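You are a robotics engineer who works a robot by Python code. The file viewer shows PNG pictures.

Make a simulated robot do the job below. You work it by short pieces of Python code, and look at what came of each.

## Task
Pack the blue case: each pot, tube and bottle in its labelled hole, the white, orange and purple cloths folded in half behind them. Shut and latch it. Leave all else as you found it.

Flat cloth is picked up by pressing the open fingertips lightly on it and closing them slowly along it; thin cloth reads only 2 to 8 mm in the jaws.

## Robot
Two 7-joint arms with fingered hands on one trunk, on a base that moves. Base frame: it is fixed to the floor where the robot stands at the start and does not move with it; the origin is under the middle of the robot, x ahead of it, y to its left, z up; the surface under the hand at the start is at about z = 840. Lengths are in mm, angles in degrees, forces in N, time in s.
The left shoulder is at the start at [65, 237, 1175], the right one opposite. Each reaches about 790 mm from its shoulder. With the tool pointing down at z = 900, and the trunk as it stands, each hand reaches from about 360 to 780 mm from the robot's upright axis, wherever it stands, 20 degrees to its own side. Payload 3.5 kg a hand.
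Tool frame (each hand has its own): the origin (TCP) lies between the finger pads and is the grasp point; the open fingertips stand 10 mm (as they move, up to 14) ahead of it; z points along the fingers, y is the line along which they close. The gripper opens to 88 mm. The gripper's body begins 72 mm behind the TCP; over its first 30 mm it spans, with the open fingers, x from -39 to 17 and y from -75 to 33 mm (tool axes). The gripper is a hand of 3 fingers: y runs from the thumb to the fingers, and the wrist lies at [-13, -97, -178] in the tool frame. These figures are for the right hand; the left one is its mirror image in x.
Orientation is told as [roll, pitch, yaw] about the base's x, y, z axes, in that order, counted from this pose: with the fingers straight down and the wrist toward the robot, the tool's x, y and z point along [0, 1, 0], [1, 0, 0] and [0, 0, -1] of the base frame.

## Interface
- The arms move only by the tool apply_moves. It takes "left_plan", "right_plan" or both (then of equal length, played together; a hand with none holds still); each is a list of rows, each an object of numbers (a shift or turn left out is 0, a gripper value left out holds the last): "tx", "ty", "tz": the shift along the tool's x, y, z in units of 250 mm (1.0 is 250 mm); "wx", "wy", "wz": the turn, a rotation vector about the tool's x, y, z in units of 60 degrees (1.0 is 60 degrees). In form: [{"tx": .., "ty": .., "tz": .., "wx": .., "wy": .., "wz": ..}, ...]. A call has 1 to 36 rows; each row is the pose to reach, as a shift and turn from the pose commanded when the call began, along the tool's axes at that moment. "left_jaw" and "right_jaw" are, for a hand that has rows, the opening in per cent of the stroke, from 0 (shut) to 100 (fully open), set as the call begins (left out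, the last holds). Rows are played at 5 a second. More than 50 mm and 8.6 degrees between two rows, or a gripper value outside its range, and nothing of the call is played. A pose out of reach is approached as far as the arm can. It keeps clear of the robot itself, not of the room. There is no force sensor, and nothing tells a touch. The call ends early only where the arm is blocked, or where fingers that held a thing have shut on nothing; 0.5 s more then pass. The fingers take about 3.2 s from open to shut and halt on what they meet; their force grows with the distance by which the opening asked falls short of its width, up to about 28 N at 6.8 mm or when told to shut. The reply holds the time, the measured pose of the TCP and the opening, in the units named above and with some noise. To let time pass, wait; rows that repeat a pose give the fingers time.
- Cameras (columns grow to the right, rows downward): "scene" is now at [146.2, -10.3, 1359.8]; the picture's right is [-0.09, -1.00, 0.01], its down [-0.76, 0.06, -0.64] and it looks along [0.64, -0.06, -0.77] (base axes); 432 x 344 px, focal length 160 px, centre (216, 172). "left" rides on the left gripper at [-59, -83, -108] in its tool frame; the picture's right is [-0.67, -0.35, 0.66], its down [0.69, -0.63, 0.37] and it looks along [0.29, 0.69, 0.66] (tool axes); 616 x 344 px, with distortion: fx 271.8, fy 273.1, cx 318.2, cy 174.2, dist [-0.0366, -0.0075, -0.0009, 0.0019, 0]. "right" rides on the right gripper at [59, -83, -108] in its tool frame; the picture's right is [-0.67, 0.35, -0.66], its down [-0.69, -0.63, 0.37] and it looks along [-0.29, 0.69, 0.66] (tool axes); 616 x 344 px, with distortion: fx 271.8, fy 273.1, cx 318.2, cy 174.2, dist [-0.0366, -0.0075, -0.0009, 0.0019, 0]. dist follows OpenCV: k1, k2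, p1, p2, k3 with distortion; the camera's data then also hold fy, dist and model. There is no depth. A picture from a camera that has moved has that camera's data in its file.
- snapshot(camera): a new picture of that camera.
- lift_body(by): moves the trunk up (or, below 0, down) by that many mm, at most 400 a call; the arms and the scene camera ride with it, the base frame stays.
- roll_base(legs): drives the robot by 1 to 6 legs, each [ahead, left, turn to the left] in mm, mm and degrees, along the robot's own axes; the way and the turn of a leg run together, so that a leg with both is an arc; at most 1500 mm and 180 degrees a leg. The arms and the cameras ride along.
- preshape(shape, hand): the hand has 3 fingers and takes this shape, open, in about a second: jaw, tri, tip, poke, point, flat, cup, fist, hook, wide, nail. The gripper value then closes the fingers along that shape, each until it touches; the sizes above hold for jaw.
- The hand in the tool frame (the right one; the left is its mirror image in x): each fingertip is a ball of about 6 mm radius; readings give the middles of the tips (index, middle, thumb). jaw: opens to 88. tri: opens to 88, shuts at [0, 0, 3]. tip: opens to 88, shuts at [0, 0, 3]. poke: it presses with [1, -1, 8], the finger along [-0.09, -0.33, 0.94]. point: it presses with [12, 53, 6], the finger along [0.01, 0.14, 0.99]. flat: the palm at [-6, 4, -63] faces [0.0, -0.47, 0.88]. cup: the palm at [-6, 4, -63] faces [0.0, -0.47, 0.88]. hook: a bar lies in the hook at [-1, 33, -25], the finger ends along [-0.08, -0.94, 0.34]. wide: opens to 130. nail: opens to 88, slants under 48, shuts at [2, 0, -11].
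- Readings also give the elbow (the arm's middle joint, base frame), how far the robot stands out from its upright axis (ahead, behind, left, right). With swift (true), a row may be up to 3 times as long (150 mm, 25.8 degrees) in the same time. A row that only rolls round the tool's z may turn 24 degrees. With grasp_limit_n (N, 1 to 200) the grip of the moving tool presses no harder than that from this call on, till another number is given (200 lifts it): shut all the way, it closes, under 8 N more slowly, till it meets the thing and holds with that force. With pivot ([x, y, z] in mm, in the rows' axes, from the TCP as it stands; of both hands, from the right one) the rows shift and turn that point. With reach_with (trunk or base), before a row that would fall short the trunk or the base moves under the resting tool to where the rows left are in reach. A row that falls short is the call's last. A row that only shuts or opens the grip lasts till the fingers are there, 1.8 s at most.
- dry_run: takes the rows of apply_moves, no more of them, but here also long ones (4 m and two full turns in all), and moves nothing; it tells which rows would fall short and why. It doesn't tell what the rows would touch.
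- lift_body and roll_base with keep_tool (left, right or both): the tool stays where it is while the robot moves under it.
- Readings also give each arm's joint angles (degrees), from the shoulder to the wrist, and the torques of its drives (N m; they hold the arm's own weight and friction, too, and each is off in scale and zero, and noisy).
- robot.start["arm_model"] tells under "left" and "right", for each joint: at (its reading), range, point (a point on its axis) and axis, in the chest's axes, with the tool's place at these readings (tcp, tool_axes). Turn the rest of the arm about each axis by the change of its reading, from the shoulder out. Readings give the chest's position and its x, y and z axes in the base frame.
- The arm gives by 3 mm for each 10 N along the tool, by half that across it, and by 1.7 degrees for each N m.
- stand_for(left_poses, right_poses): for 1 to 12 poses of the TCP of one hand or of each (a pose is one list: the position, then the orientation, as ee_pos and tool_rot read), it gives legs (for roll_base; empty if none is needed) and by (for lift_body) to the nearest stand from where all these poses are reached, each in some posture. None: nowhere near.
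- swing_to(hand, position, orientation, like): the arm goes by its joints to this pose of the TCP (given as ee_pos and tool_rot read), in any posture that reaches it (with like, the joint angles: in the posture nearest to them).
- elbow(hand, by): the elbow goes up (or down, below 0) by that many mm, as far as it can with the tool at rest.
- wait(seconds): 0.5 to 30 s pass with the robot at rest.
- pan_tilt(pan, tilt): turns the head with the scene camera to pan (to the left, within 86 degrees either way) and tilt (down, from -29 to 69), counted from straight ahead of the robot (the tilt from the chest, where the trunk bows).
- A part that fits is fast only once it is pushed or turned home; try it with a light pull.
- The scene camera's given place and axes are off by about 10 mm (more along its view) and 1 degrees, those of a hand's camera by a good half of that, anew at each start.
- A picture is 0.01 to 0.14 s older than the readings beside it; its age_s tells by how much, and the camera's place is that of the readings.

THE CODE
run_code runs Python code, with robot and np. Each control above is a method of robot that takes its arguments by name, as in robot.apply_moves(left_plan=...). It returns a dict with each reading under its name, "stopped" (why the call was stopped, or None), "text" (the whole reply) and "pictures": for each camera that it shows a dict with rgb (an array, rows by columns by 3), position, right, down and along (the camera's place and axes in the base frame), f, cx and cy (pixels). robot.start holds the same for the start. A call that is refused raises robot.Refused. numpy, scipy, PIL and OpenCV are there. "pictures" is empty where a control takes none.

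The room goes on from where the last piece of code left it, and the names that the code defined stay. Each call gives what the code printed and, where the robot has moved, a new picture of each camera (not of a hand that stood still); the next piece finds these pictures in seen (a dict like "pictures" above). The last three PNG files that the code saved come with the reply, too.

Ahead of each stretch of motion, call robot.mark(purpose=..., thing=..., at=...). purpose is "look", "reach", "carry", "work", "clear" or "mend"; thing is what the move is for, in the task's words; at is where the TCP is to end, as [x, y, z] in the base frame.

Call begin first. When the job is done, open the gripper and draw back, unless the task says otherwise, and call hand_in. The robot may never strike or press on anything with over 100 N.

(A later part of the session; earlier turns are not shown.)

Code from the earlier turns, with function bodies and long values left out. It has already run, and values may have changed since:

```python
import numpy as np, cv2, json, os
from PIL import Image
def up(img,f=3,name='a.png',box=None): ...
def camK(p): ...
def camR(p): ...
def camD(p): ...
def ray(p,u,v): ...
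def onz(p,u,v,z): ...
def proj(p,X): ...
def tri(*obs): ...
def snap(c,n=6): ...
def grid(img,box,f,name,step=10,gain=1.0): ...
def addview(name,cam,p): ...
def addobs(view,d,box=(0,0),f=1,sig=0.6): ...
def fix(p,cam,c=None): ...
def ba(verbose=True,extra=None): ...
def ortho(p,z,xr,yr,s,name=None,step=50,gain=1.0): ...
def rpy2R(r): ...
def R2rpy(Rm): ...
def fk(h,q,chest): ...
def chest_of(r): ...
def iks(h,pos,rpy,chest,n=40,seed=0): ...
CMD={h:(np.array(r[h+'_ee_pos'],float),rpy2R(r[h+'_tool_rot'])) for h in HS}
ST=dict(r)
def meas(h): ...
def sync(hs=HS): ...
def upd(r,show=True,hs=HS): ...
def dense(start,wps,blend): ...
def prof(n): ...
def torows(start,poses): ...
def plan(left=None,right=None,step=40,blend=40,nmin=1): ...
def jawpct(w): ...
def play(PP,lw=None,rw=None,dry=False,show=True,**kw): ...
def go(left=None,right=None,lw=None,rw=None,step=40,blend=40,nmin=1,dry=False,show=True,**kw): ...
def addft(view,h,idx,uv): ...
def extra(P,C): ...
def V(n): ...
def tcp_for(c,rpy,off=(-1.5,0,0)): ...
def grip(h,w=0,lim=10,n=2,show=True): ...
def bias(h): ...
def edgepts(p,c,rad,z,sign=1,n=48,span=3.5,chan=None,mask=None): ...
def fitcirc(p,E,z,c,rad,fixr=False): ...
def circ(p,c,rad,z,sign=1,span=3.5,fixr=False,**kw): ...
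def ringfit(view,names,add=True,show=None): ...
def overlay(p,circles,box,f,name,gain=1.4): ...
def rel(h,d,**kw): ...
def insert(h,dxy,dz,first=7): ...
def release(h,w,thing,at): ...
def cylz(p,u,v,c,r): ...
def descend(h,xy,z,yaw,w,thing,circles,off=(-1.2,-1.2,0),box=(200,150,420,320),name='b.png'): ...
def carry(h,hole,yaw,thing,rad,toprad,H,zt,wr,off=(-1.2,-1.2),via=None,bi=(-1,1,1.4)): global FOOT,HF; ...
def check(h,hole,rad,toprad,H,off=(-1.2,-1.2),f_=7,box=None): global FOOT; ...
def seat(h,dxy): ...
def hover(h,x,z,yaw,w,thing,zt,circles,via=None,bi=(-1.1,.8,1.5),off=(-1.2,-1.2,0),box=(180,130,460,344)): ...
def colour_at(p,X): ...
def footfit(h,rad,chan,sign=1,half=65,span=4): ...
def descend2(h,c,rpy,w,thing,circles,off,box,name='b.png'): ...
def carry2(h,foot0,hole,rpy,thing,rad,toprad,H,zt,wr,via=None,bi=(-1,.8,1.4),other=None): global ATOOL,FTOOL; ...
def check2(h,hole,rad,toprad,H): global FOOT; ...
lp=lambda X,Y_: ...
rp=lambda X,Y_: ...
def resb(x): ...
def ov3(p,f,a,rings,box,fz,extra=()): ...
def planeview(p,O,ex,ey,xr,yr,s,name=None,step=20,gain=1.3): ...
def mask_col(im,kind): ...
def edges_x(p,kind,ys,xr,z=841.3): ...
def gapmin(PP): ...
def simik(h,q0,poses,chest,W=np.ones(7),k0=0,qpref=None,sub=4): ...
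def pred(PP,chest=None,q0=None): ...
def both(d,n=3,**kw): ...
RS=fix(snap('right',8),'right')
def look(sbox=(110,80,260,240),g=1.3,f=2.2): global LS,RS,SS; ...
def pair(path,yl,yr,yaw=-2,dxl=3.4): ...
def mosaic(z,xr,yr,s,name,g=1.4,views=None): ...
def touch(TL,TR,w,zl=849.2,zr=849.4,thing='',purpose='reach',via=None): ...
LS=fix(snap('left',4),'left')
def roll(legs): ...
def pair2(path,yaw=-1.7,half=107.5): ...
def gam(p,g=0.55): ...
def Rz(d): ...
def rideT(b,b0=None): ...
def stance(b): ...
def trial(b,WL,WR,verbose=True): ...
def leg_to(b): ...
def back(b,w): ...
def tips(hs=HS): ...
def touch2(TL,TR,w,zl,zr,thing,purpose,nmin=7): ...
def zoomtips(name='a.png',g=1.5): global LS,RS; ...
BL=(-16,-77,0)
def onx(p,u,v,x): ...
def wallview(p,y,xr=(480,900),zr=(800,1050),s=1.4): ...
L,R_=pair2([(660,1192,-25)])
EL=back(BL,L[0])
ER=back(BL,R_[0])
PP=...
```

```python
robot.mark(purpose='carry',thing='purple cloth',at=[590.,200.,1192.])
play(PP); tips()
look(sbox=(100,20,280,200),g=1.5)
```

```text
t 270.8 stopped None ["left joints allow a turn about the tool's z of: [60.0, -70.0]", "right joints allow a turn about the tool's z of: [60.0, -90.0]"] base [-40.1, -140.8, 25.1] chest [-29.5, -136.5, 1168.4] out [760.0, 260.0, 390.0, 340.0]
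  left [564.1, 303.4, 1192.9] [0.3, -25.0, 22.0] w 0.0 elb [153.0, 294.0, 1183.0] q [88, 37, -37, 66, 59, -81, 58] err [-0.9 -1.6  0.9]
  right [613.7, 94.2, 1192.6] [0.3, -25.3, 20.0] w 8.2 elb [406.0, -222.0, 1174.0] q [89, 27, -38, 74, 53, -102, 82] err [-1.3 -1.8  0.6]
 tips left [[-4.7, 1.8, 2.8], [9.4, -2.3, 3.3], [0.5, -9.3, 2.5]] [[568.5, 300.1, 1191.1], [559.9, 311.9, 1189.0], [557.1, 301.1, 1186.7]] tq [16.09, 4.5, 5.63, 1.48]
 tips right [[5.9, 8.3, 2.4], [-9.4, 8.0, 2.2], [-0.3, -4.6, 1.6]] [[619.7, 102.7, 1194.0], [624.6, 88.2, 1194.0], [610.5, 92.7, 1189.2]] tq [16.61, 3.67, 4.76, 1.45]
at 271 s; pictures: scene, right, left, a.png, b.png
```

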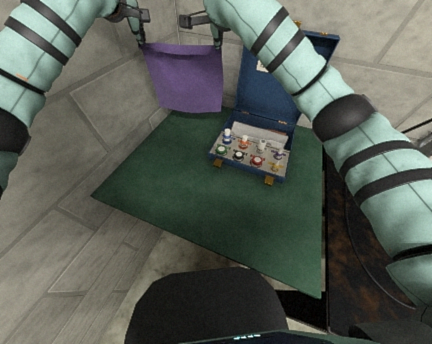

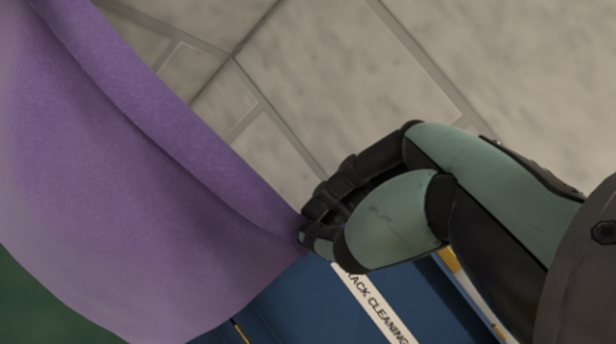

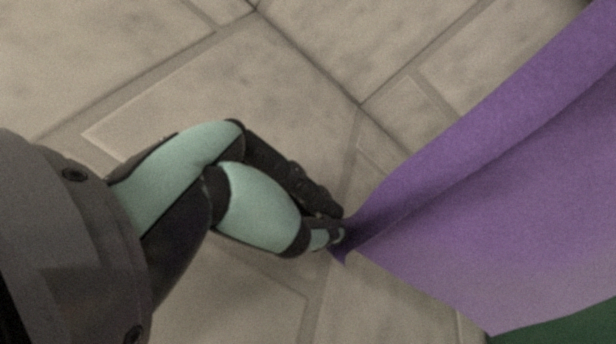

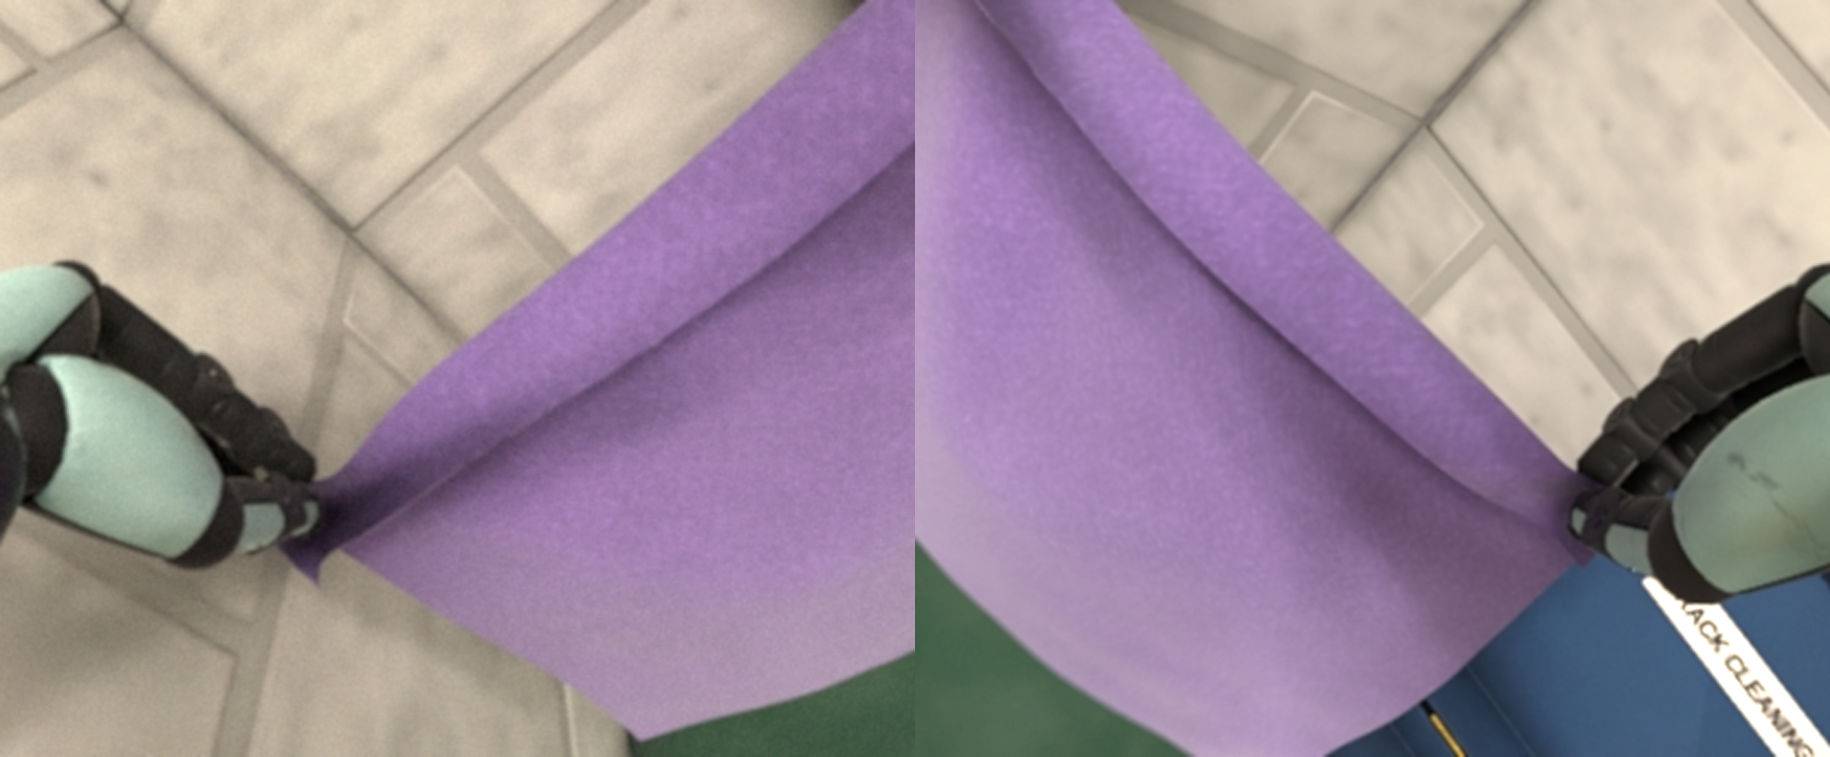

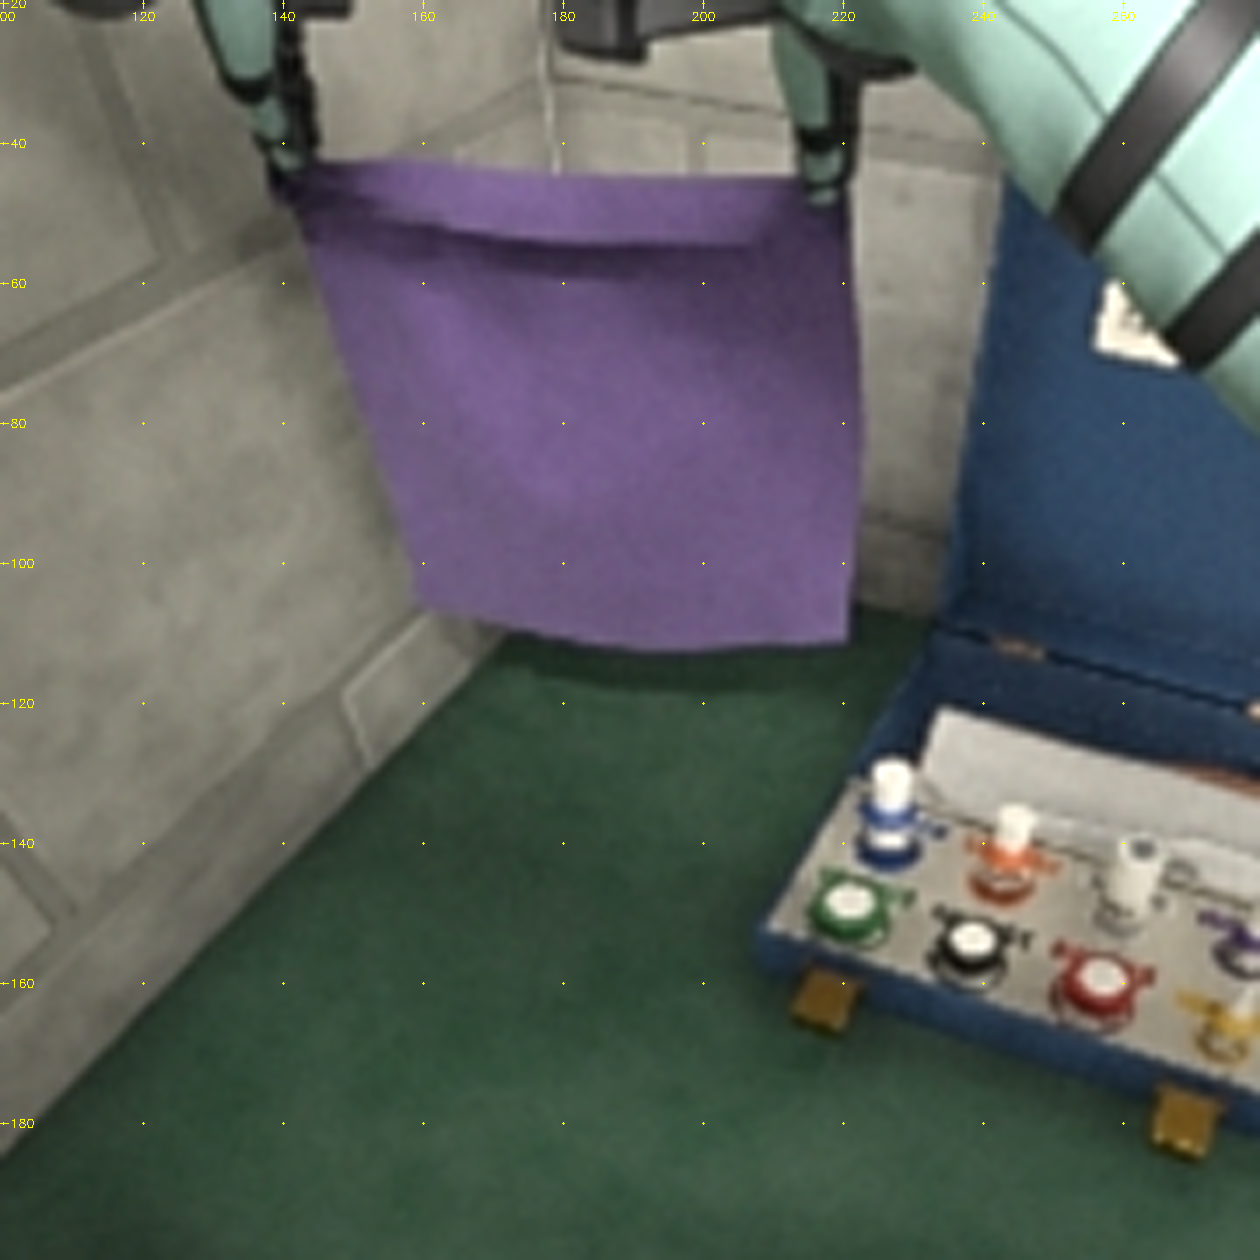

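```python
robot.mark(purpose='carry',thing='purple cloth',at=[655.,-80.,1135.])
r=roll([leg_to((-16,-77,0))])
L,R_=pair2([(662,1180,-25),(655,1135,-25)])
go(left=L,right=R_,step=22,blend=30); tips()
look(sbox=(130,50,270,170),g=1.5)
```

```text
t 273.2 stopped None [] base [-11.6, -75.8, 0.4] chest [-3.7, -77.1, 1168.4] out [760.0, 260.0, 390.0, 340.0]
  left [720.3, 70.5, 1192.3] [0.3, -25.0, -3.0] w 0.0 elb [343.0, 236.0, 1183.0] q [88, 37, -37, 66, 59, -81, 58] err [0. 0. 0.]
  right [676.9, -139.8, 1192.2] [0.3, -25.2, -5.0] w 8.2 elb [355.0, -338.0, 1175.0] q [89, 27, -38, 74, 53, -102, 82] err [0. 0. 0.]
t 275.7 stopped None ["left joints allow a turn about the tool's z of: [110.0, -100.0]", "right joints allow a turn about the tool's z of: [90.0, -120.0]"] base [-11.6, -75.8, 0.4] chest [-4.6, -77.6, 1168.4] out [700.0, 260.0, 400.0, 400.0]
  left [658.0, 27.1, 1135.2] [0.3, -24.8, -1.9] w 0.0 elb [335.0, 250.0, 1132.0] q [78, 36, -38, 88, 55, -94, 77] err [-0.2  0.3  0.2]
  right [651.0, -188.5, 1135.3] [0.2, -24.9, -2.0] w 8.2 elb [336.0, -402.0, 1122.0] q [76, 36, -36, 91, 54, -100, 82] err [-0.8 -0.3  0.3]
 tips left [[-4.7, 1.8, 2.8], [9.4, -2.3, 3.3], [0.5, -9.3, 2.5]] [[660.7, 22.3, 1133.4], [657.6, 36.5, 1131.3], [650.6, 27.9, 1129.0]] tq [15.43, 3.68, 6.12, 1.19]
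 tips right [[5.9, 8.3, 2.4], [-9.4, 8.0, 2.2], [-0.3, -4.6, 1.6]] [[659.7, -182.9, 1136.6], [658.9, -198.2, 1136.6], [647.5, -188.7, 1131.9]] tq [15.22, 4.13, 5.23, 1.48]
at 276 s; pictures: scene, right, left, a.png, b.png
```

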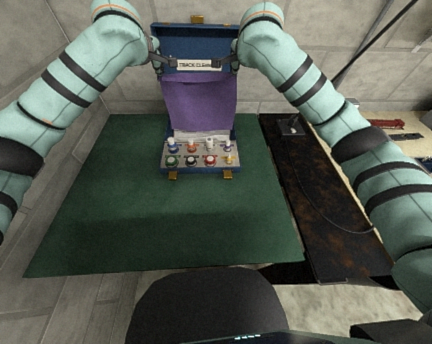

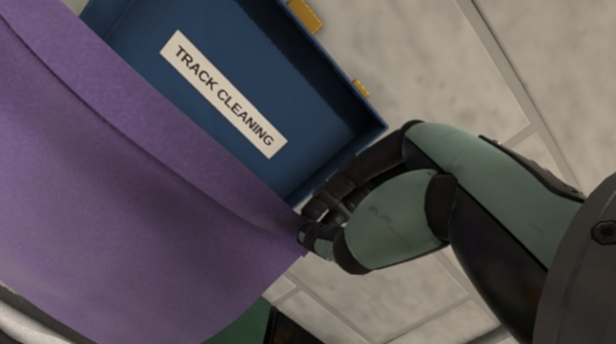

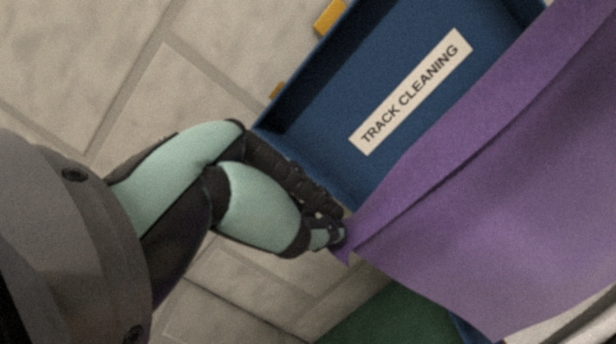

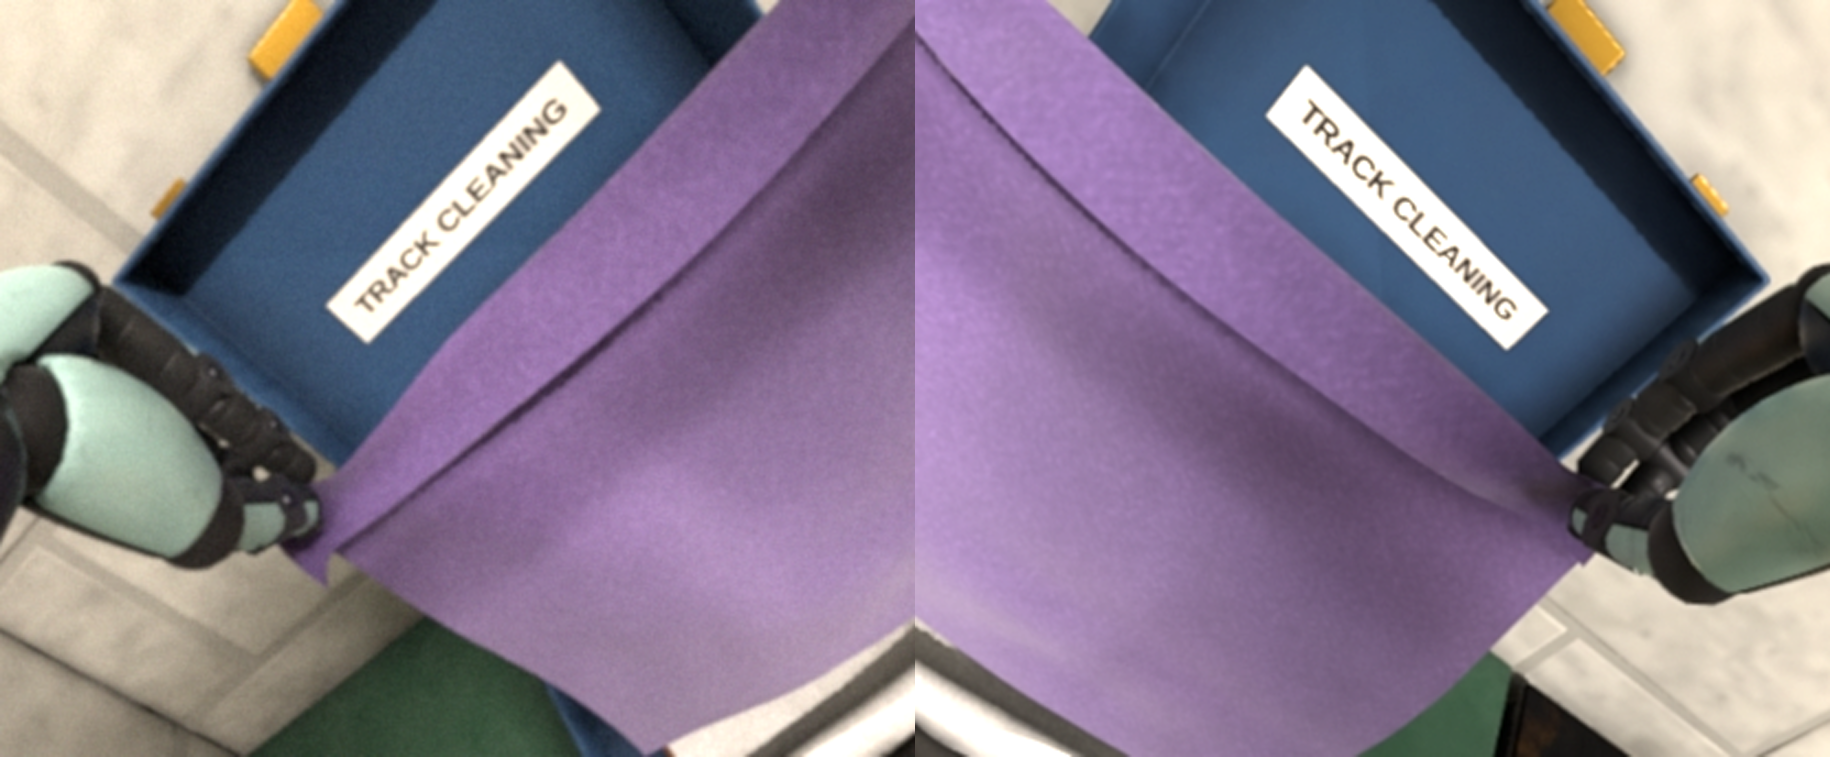

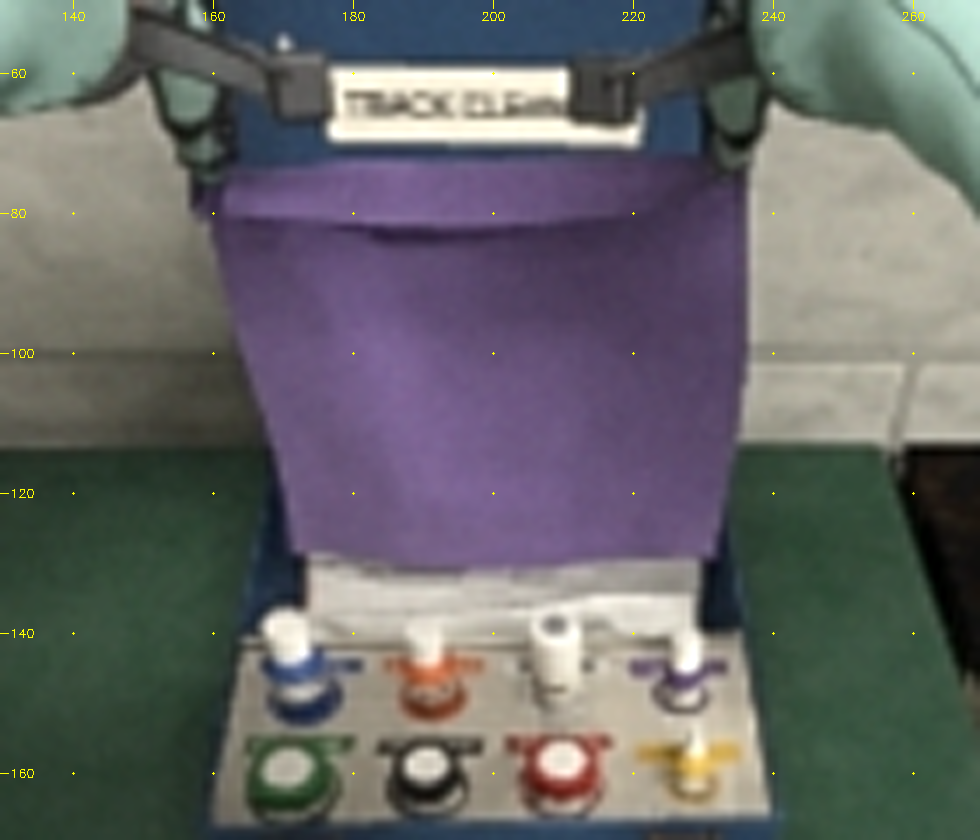

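```python
LIDV2=(LS,RS,SS)
print('left corner',tri((LS,495,343.5),(SS,171.5,128.6)))
for x in (640,655,670,685): print(x,[onx(SS,u,v,x).round().tolist() for u,v in((171.5,128.6),(196,130.8),(214,129.8),(231.5,128.9))])
zs=(895,905,915)
for z in zs: mosaic(z,(610,720),(-240,80),2.5,'t%d.png'%z,g=1.4)
Image.fromarray(np.vstack([np.array(Image.open('t%d.png'%z)) for z in zs])).save('c.png')
for z in zs: os.remove('t%d.png'%z)
```

```text
left corner (array([676.5,  37.8, 909. ]), [0.2, 0.2])
640 [[640.0, 30.0, 939.0], [640.0, -63.0, 924.0], [640.0, -134.0, 926.0], [640.0, -204.0, 928.0]]
655 [[655.0, 33.0, 926.0], [655.0, -62.0, 912.0], [655.0, -136.0, 914.0], [655.0, -208.0, 915.0]]
670 [[670.0, 37.0, 914.0], [670.0, -61.0, 899.0], [670.0, -137.0, 901.0], [670.0, -212.0, 903.0]]
685 [[685.0, 40.0, 902.0], [685.0, -61.0, 886.0], [685.0, -139.0, 889.0], [685.0, -215.0, 890.0]]
at 276 s; pictures: c.png
```

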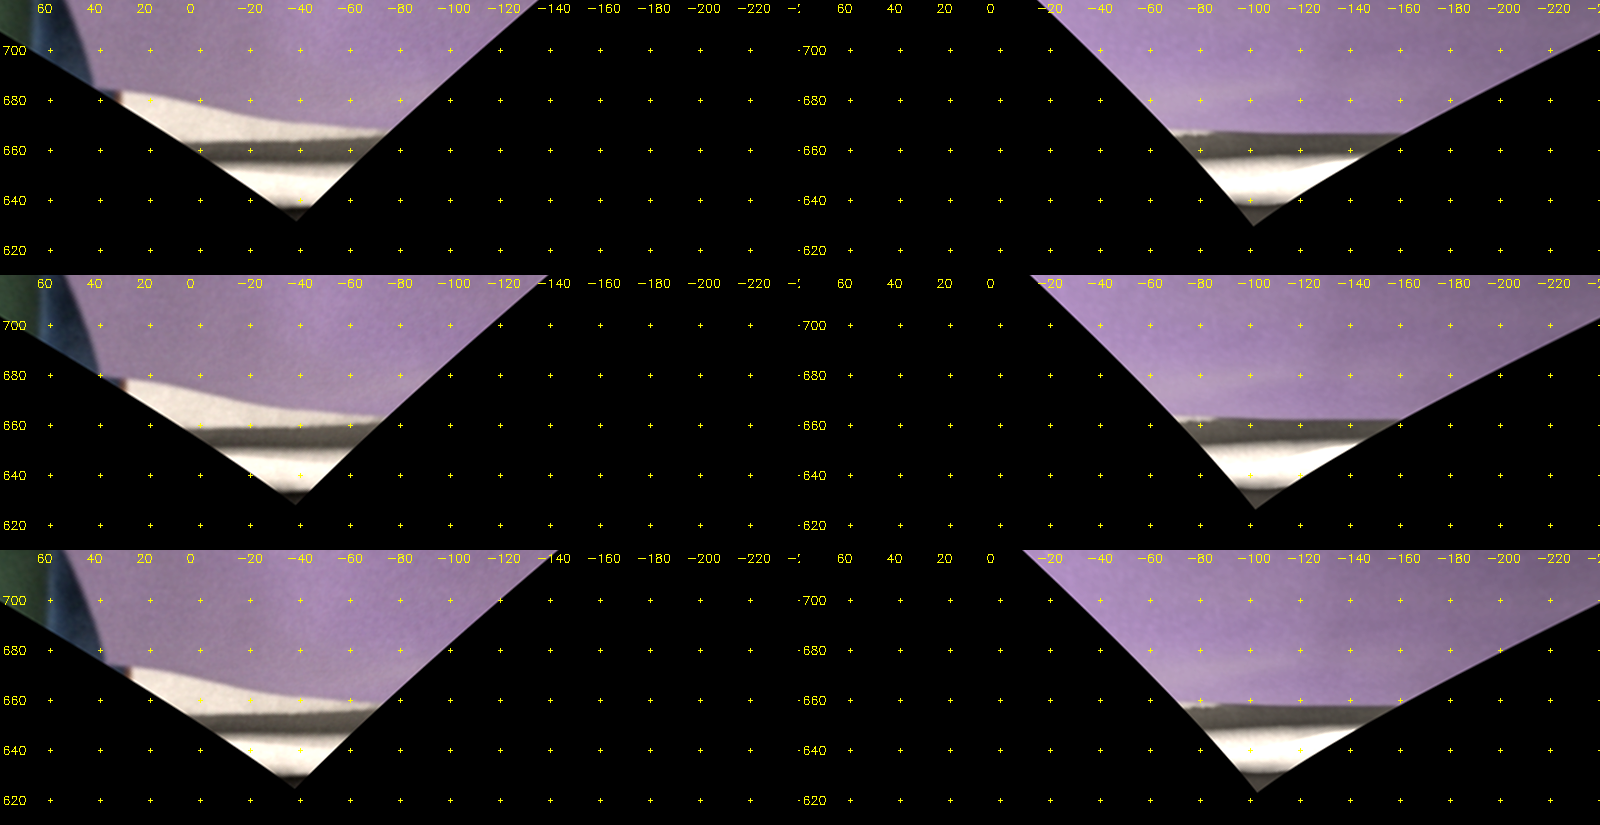

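```python
L,R_=pair2([(638,1112,-25,(-5,0)),(637,1087,-25,(-5,-2)),(650,1072,-25,(-4,-2)),(770,956,-27)])
PP=plan(L,R_,step=13,blend=10); pred(PP); print(len(PP['left']))
robot.mark(purpose='work',thing='purple cloth',at=[770.,-84.,956.])
play(PP); tips()
look(sbox=(140,80,260,170),g=1.5)
```

```text
pred left elbow ymax 267 ymin 162 zmin 1086 end [ 343.  162. 1096.] [ 78.  19. -53.  38.  29. -42.  65.] maxerr 0.0
 pred right elbow ymax -331 ymin -413 zmin 1081 end [ 342. -331. 1088.] [ 75.  22. -51.  45.  26. -49.  71.] maxerr 0.0
21
t 281.1 stopped None ["left joints allow a turn about the tool's z of: [10.0, -30.0]", "right joints allow a turn about the tool's z of: [30.0, -20.0]"] base [-11.6, -75.8, 0.4] chest [-4.0, -77.6, 1168.2] out [810.0, 260.0, 310.0, 330.0]
  left [773.2, 23.0, 956.9] [0.0, -27.0, -1.9] w 0.0 elb [342.0, 162.0, 1096.0] q [78, 19, -51, 39, 28, -42, 64] err [ 0.  -0.4  0.9]
  right [766.9, -191.8, 956.0] [-0.1, -27.0, -1.5] w 8.2 elb [340.0, -333.0, 1086.0] q [75, 22, -50, 46, 26, -49, 70] err [ 0.1 -0.2  0. ]
 tips left [[-4.7, 1.8, 2.8], [9.4, -2.3, 3.3], [0.5, -9.3, 2.5]] [[775.9, 18.2, 955.2], [773.0, 32.4, 952.9], [766.1, 23.7, 950.5]] tq [16.67, 4.76, 4.21, 1.68]
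 tips right [[5.9, 8.3, 2.4], [-9.4, 8.0, 2.2], [-0.3, -4.6, 1.6]] [[775.5, -186.1, 957.6], [774.8, -201.4, 957.7], [763.5, -192.0, 952.5]] tq [17.1, 4.42, 3.86, 2.4]
at 281 s; pictures: scene, right, left, a.png, b.png
```

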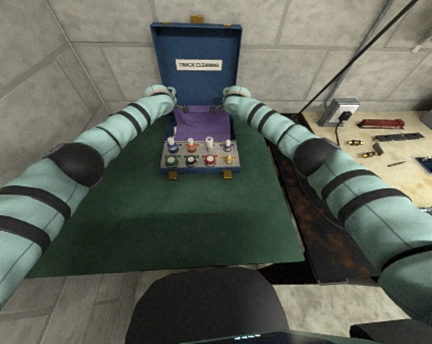

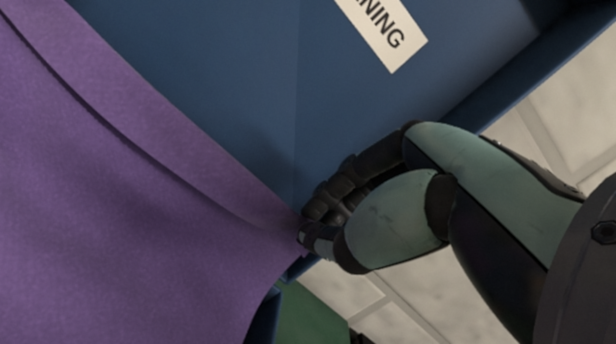

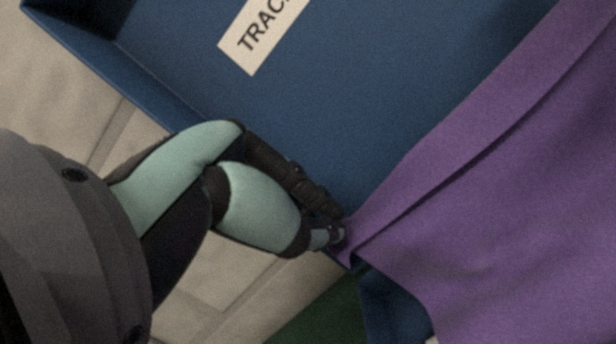

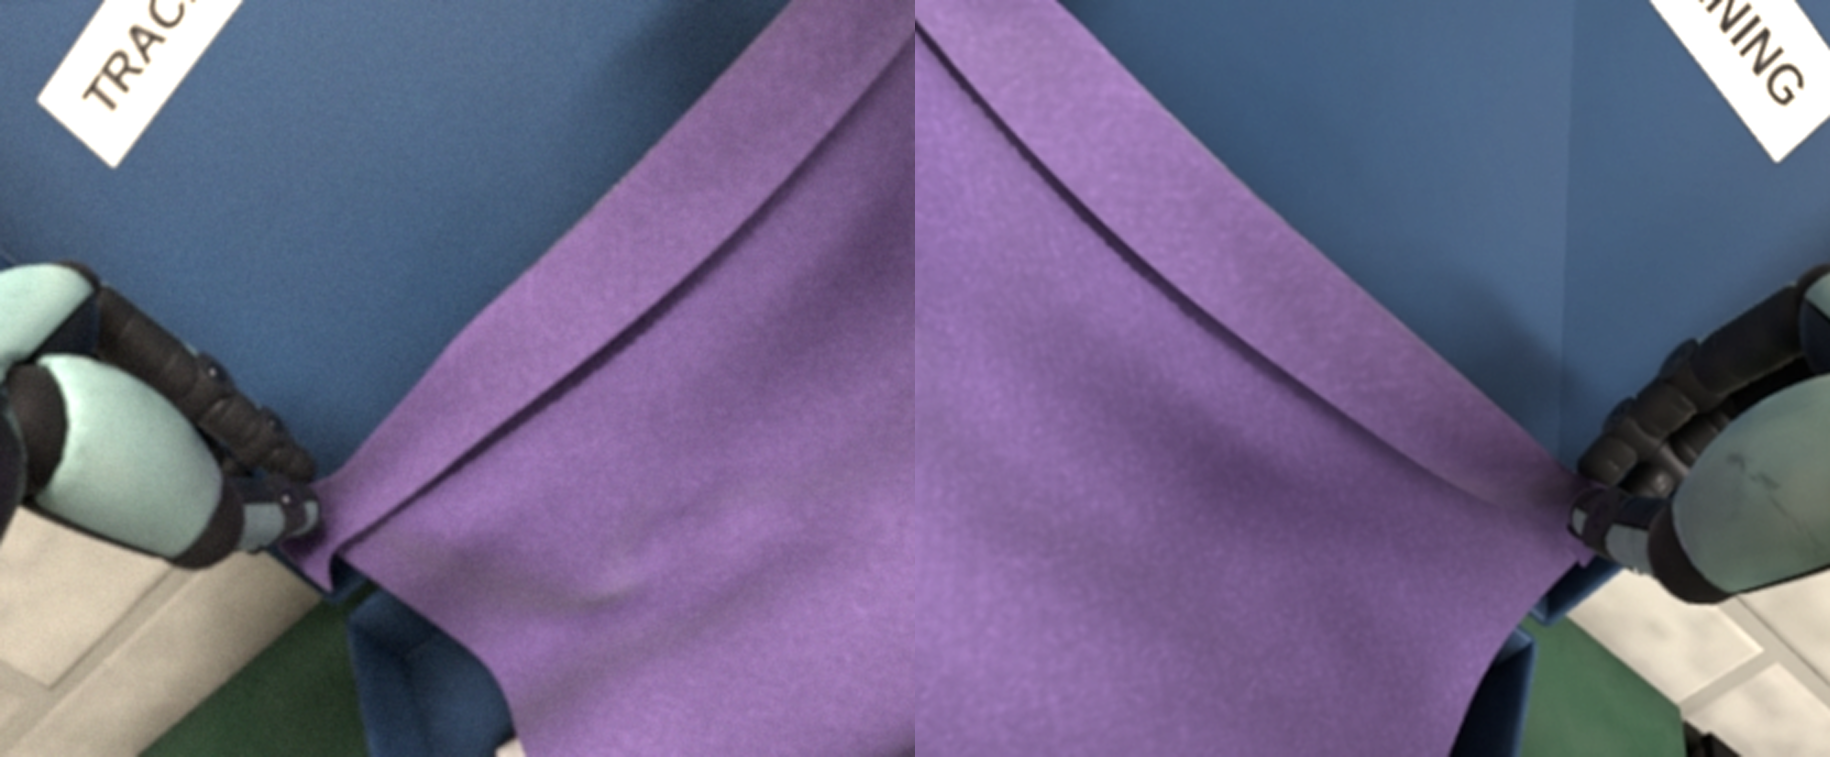

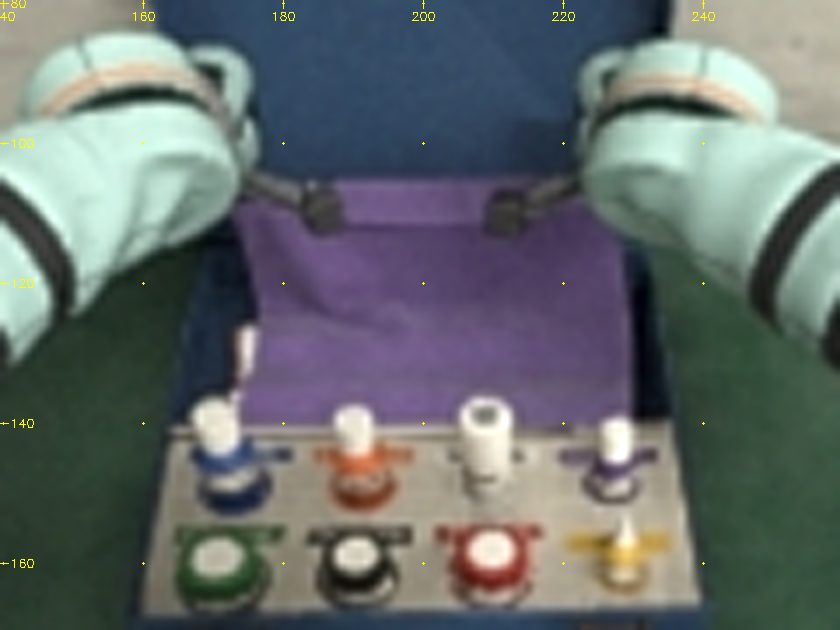

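```python
L,R_=pair2([(735,945,-14),(690,918,-2)])
robot.mark(purpose='work',thing='purple cloth',at=[690.,-82.,918.])
go(left=L,right=R_,step=13,blend=20); tips()
look(sbox=(140,90,260,170),g=1.5); mosaic(868,(620,810),(-250,90),2.5,'c.png',g=1.5)
```

```text
t 284.3 stopped None ["left joints allow a turn about the tool's z of: [40.0, -40.0]", "right joints allow a turn about the tool's z of: [40.0, -50.0]"] base [-11.6, -75.8, 0.4] chest [-4.2, -77.5, 1168.6] out [740.0, 260.0, 340.0, 350.0]
  left [692.5, 26.2, 918.2] [0.1, -1.9, -1.7] w 0.0 elb [338.0, 187.0, 1088.0] q [75, 23, -47, 52, 58, -74, 59] err [-0.7  0.4  0.2]
  right [686.7, -189.6, 918.0] [0.1, -1.9, -1.5] w 8.0 elb [336.0, -352.0, 1080.0] q [72, 25, -45, 56, 56, -78, 65] err [-0.1 -0.4  0. ]
 tips left [[-4.7, 1.8, 2.8], [9.4, -2.3, 3.3], [0.5, -9.3, 2.5]] [[694.3, 21.5, 915.5], [690.6, 35.7, 914.8], [683.3, 27.0, 915.4]] tq [16.97, 3.71, 4.89, 1.81]
 tips right [[5.9, 8.3, 2.4], [-9.4, 8.0, 2.2], [-0.3, -4.6, 1.6]] [[695.2, -183.9, 915.9], [694.5, -199.2, 916.1], [682.1, -189.8, 916.2]] tq [16.95, 3.55, 4.33, 2.49]
at 284 s; pictures: scene, right, left, a.png, b.png, c.png
```

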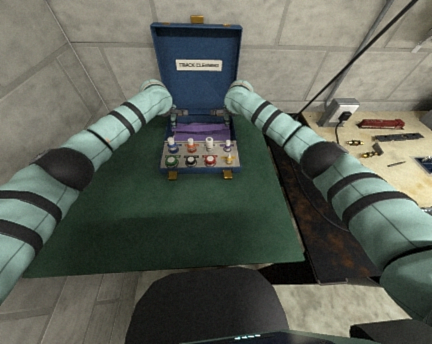

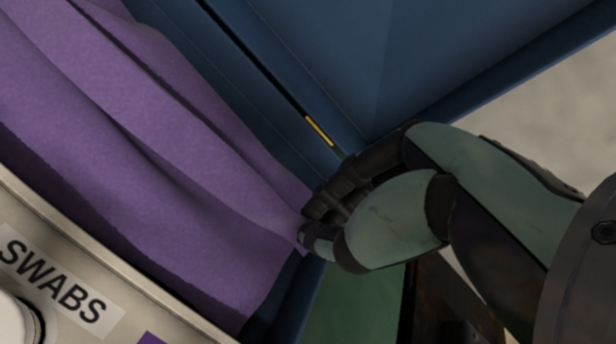

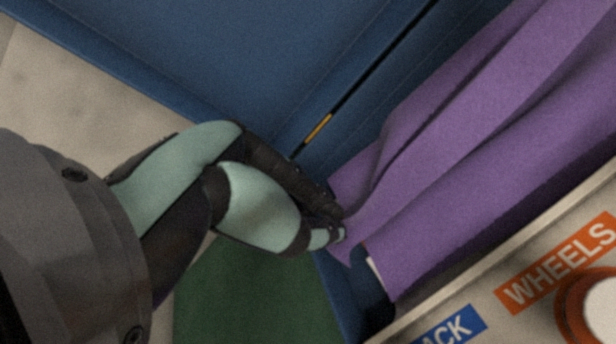

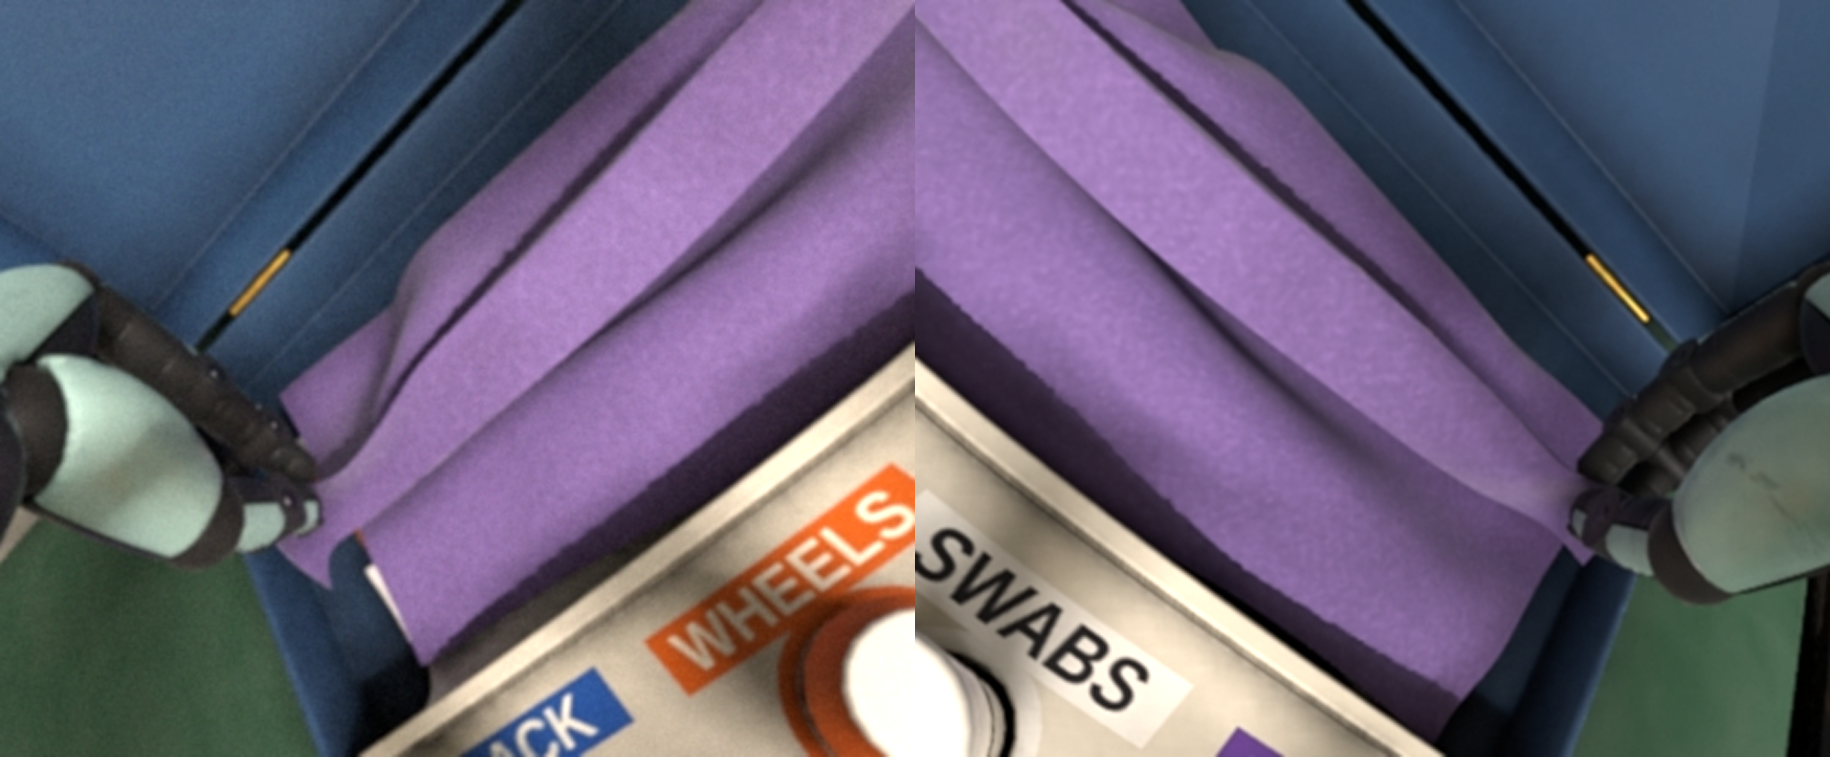

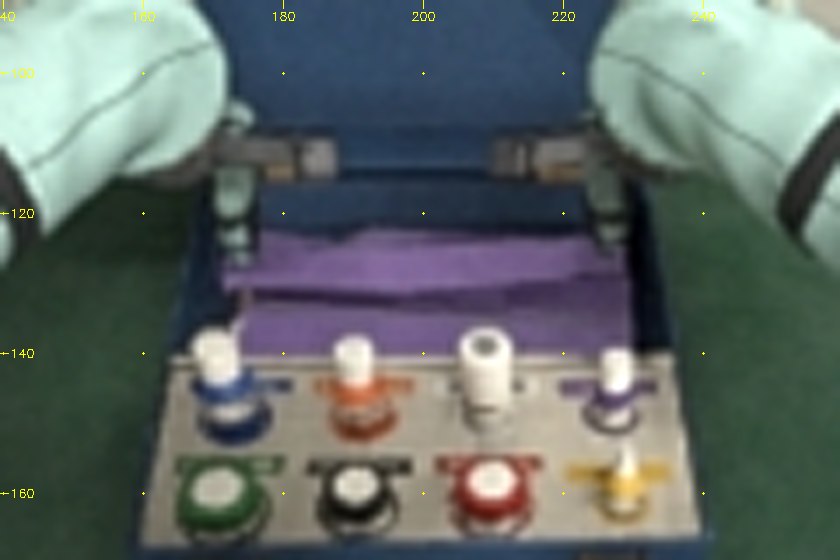

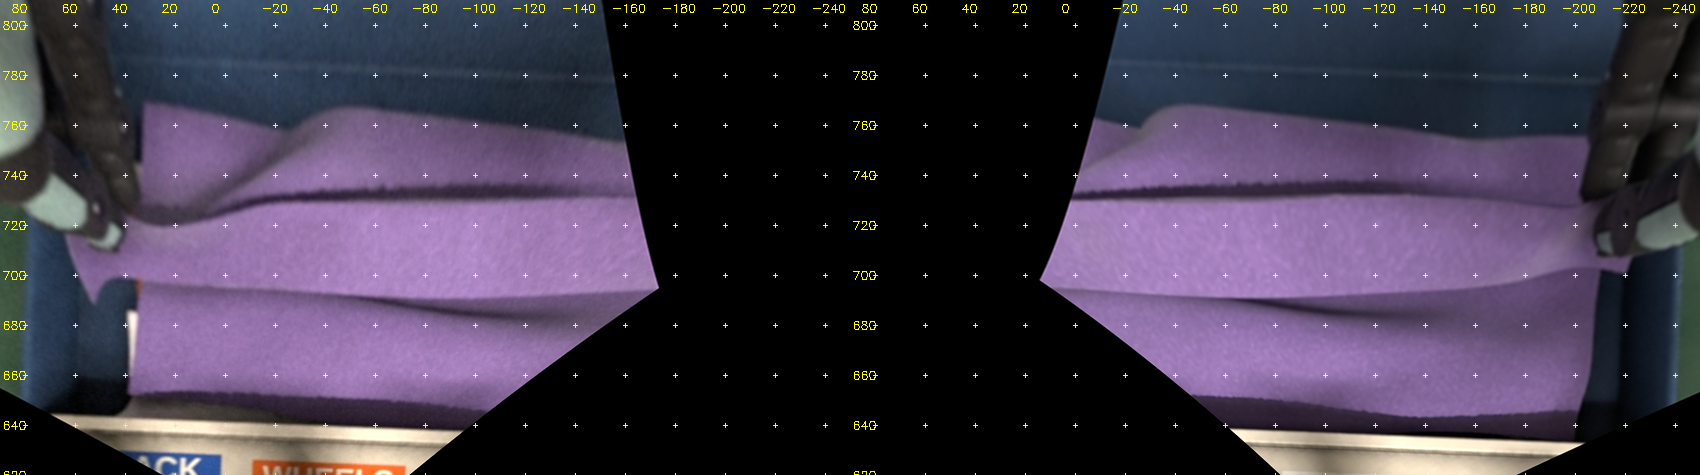

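```python
L,R_=pair2([(657,910,-2,(11,0)),(657,901,-2,(11,0)),(660,891,-2,(12,0))])
robot.mark(purpose='work',thing='purple cloth',at=[666.,-81.,891.])
go(left=L,right=R_,step=10,blend=8); tips()
look(sbox=(140,90,260,170),g=1.5); mosaic(872,(610,800),(-250,90),2.5,'c.png',g=1.7)
```

```text
t 286.9 stopped None ["left joints allow a turn about the tool's z of: [50.0, -50.0]", "right joints allow a turn about the tool's z of: [60.0, -70.0]"] base [-11.6, -75.8, 0.4] chest [-4.5, -77.6, 1168.6] out [720.0, 260.0, 350.0, 380.0]
  left [675.4, 26.7, 891.2] [0.2, -1.9, -1.8] w 0.0 elb [329.0, 200.0, 1067.0] q [70, 24, -48, 57, 55, -74, 63] err [ 0.2 -0.   0.2]
  right [656.1, -189.0, 891.4] [0.1, -1.9, -1.5] w 8.0 elb [321.0, -374.0, 1053.0] q [66, 27, -46, 67, 54, -81, 71] err [-0.7 -0.7  0.4]
 tips left [[-4.7, 1.8, 2.8], [9.4, -2.3, 3.3], [0.5, -9.3, 2.5]] [[677.1, 22.0, 888.4], [673.5, 36.2, 887.9], [666.2, 27.5, 888.4]] tq [15.87, 3.16, 4.83, 1.9]
 tips right [[5.9, 8.3, 2.4], [-9.4, 8.0, 2.2], [-0.3, -4.6, 1.6]] [[664.6, -183.3, 889.3], [663.9, -198.6, 889.5], [651.5, -189.2, 889.6]] tq [15.66, 3.67, 4.72, 2.7]
at 287 s; pictures: scene, right, left, a.png, b.png, c.png
```

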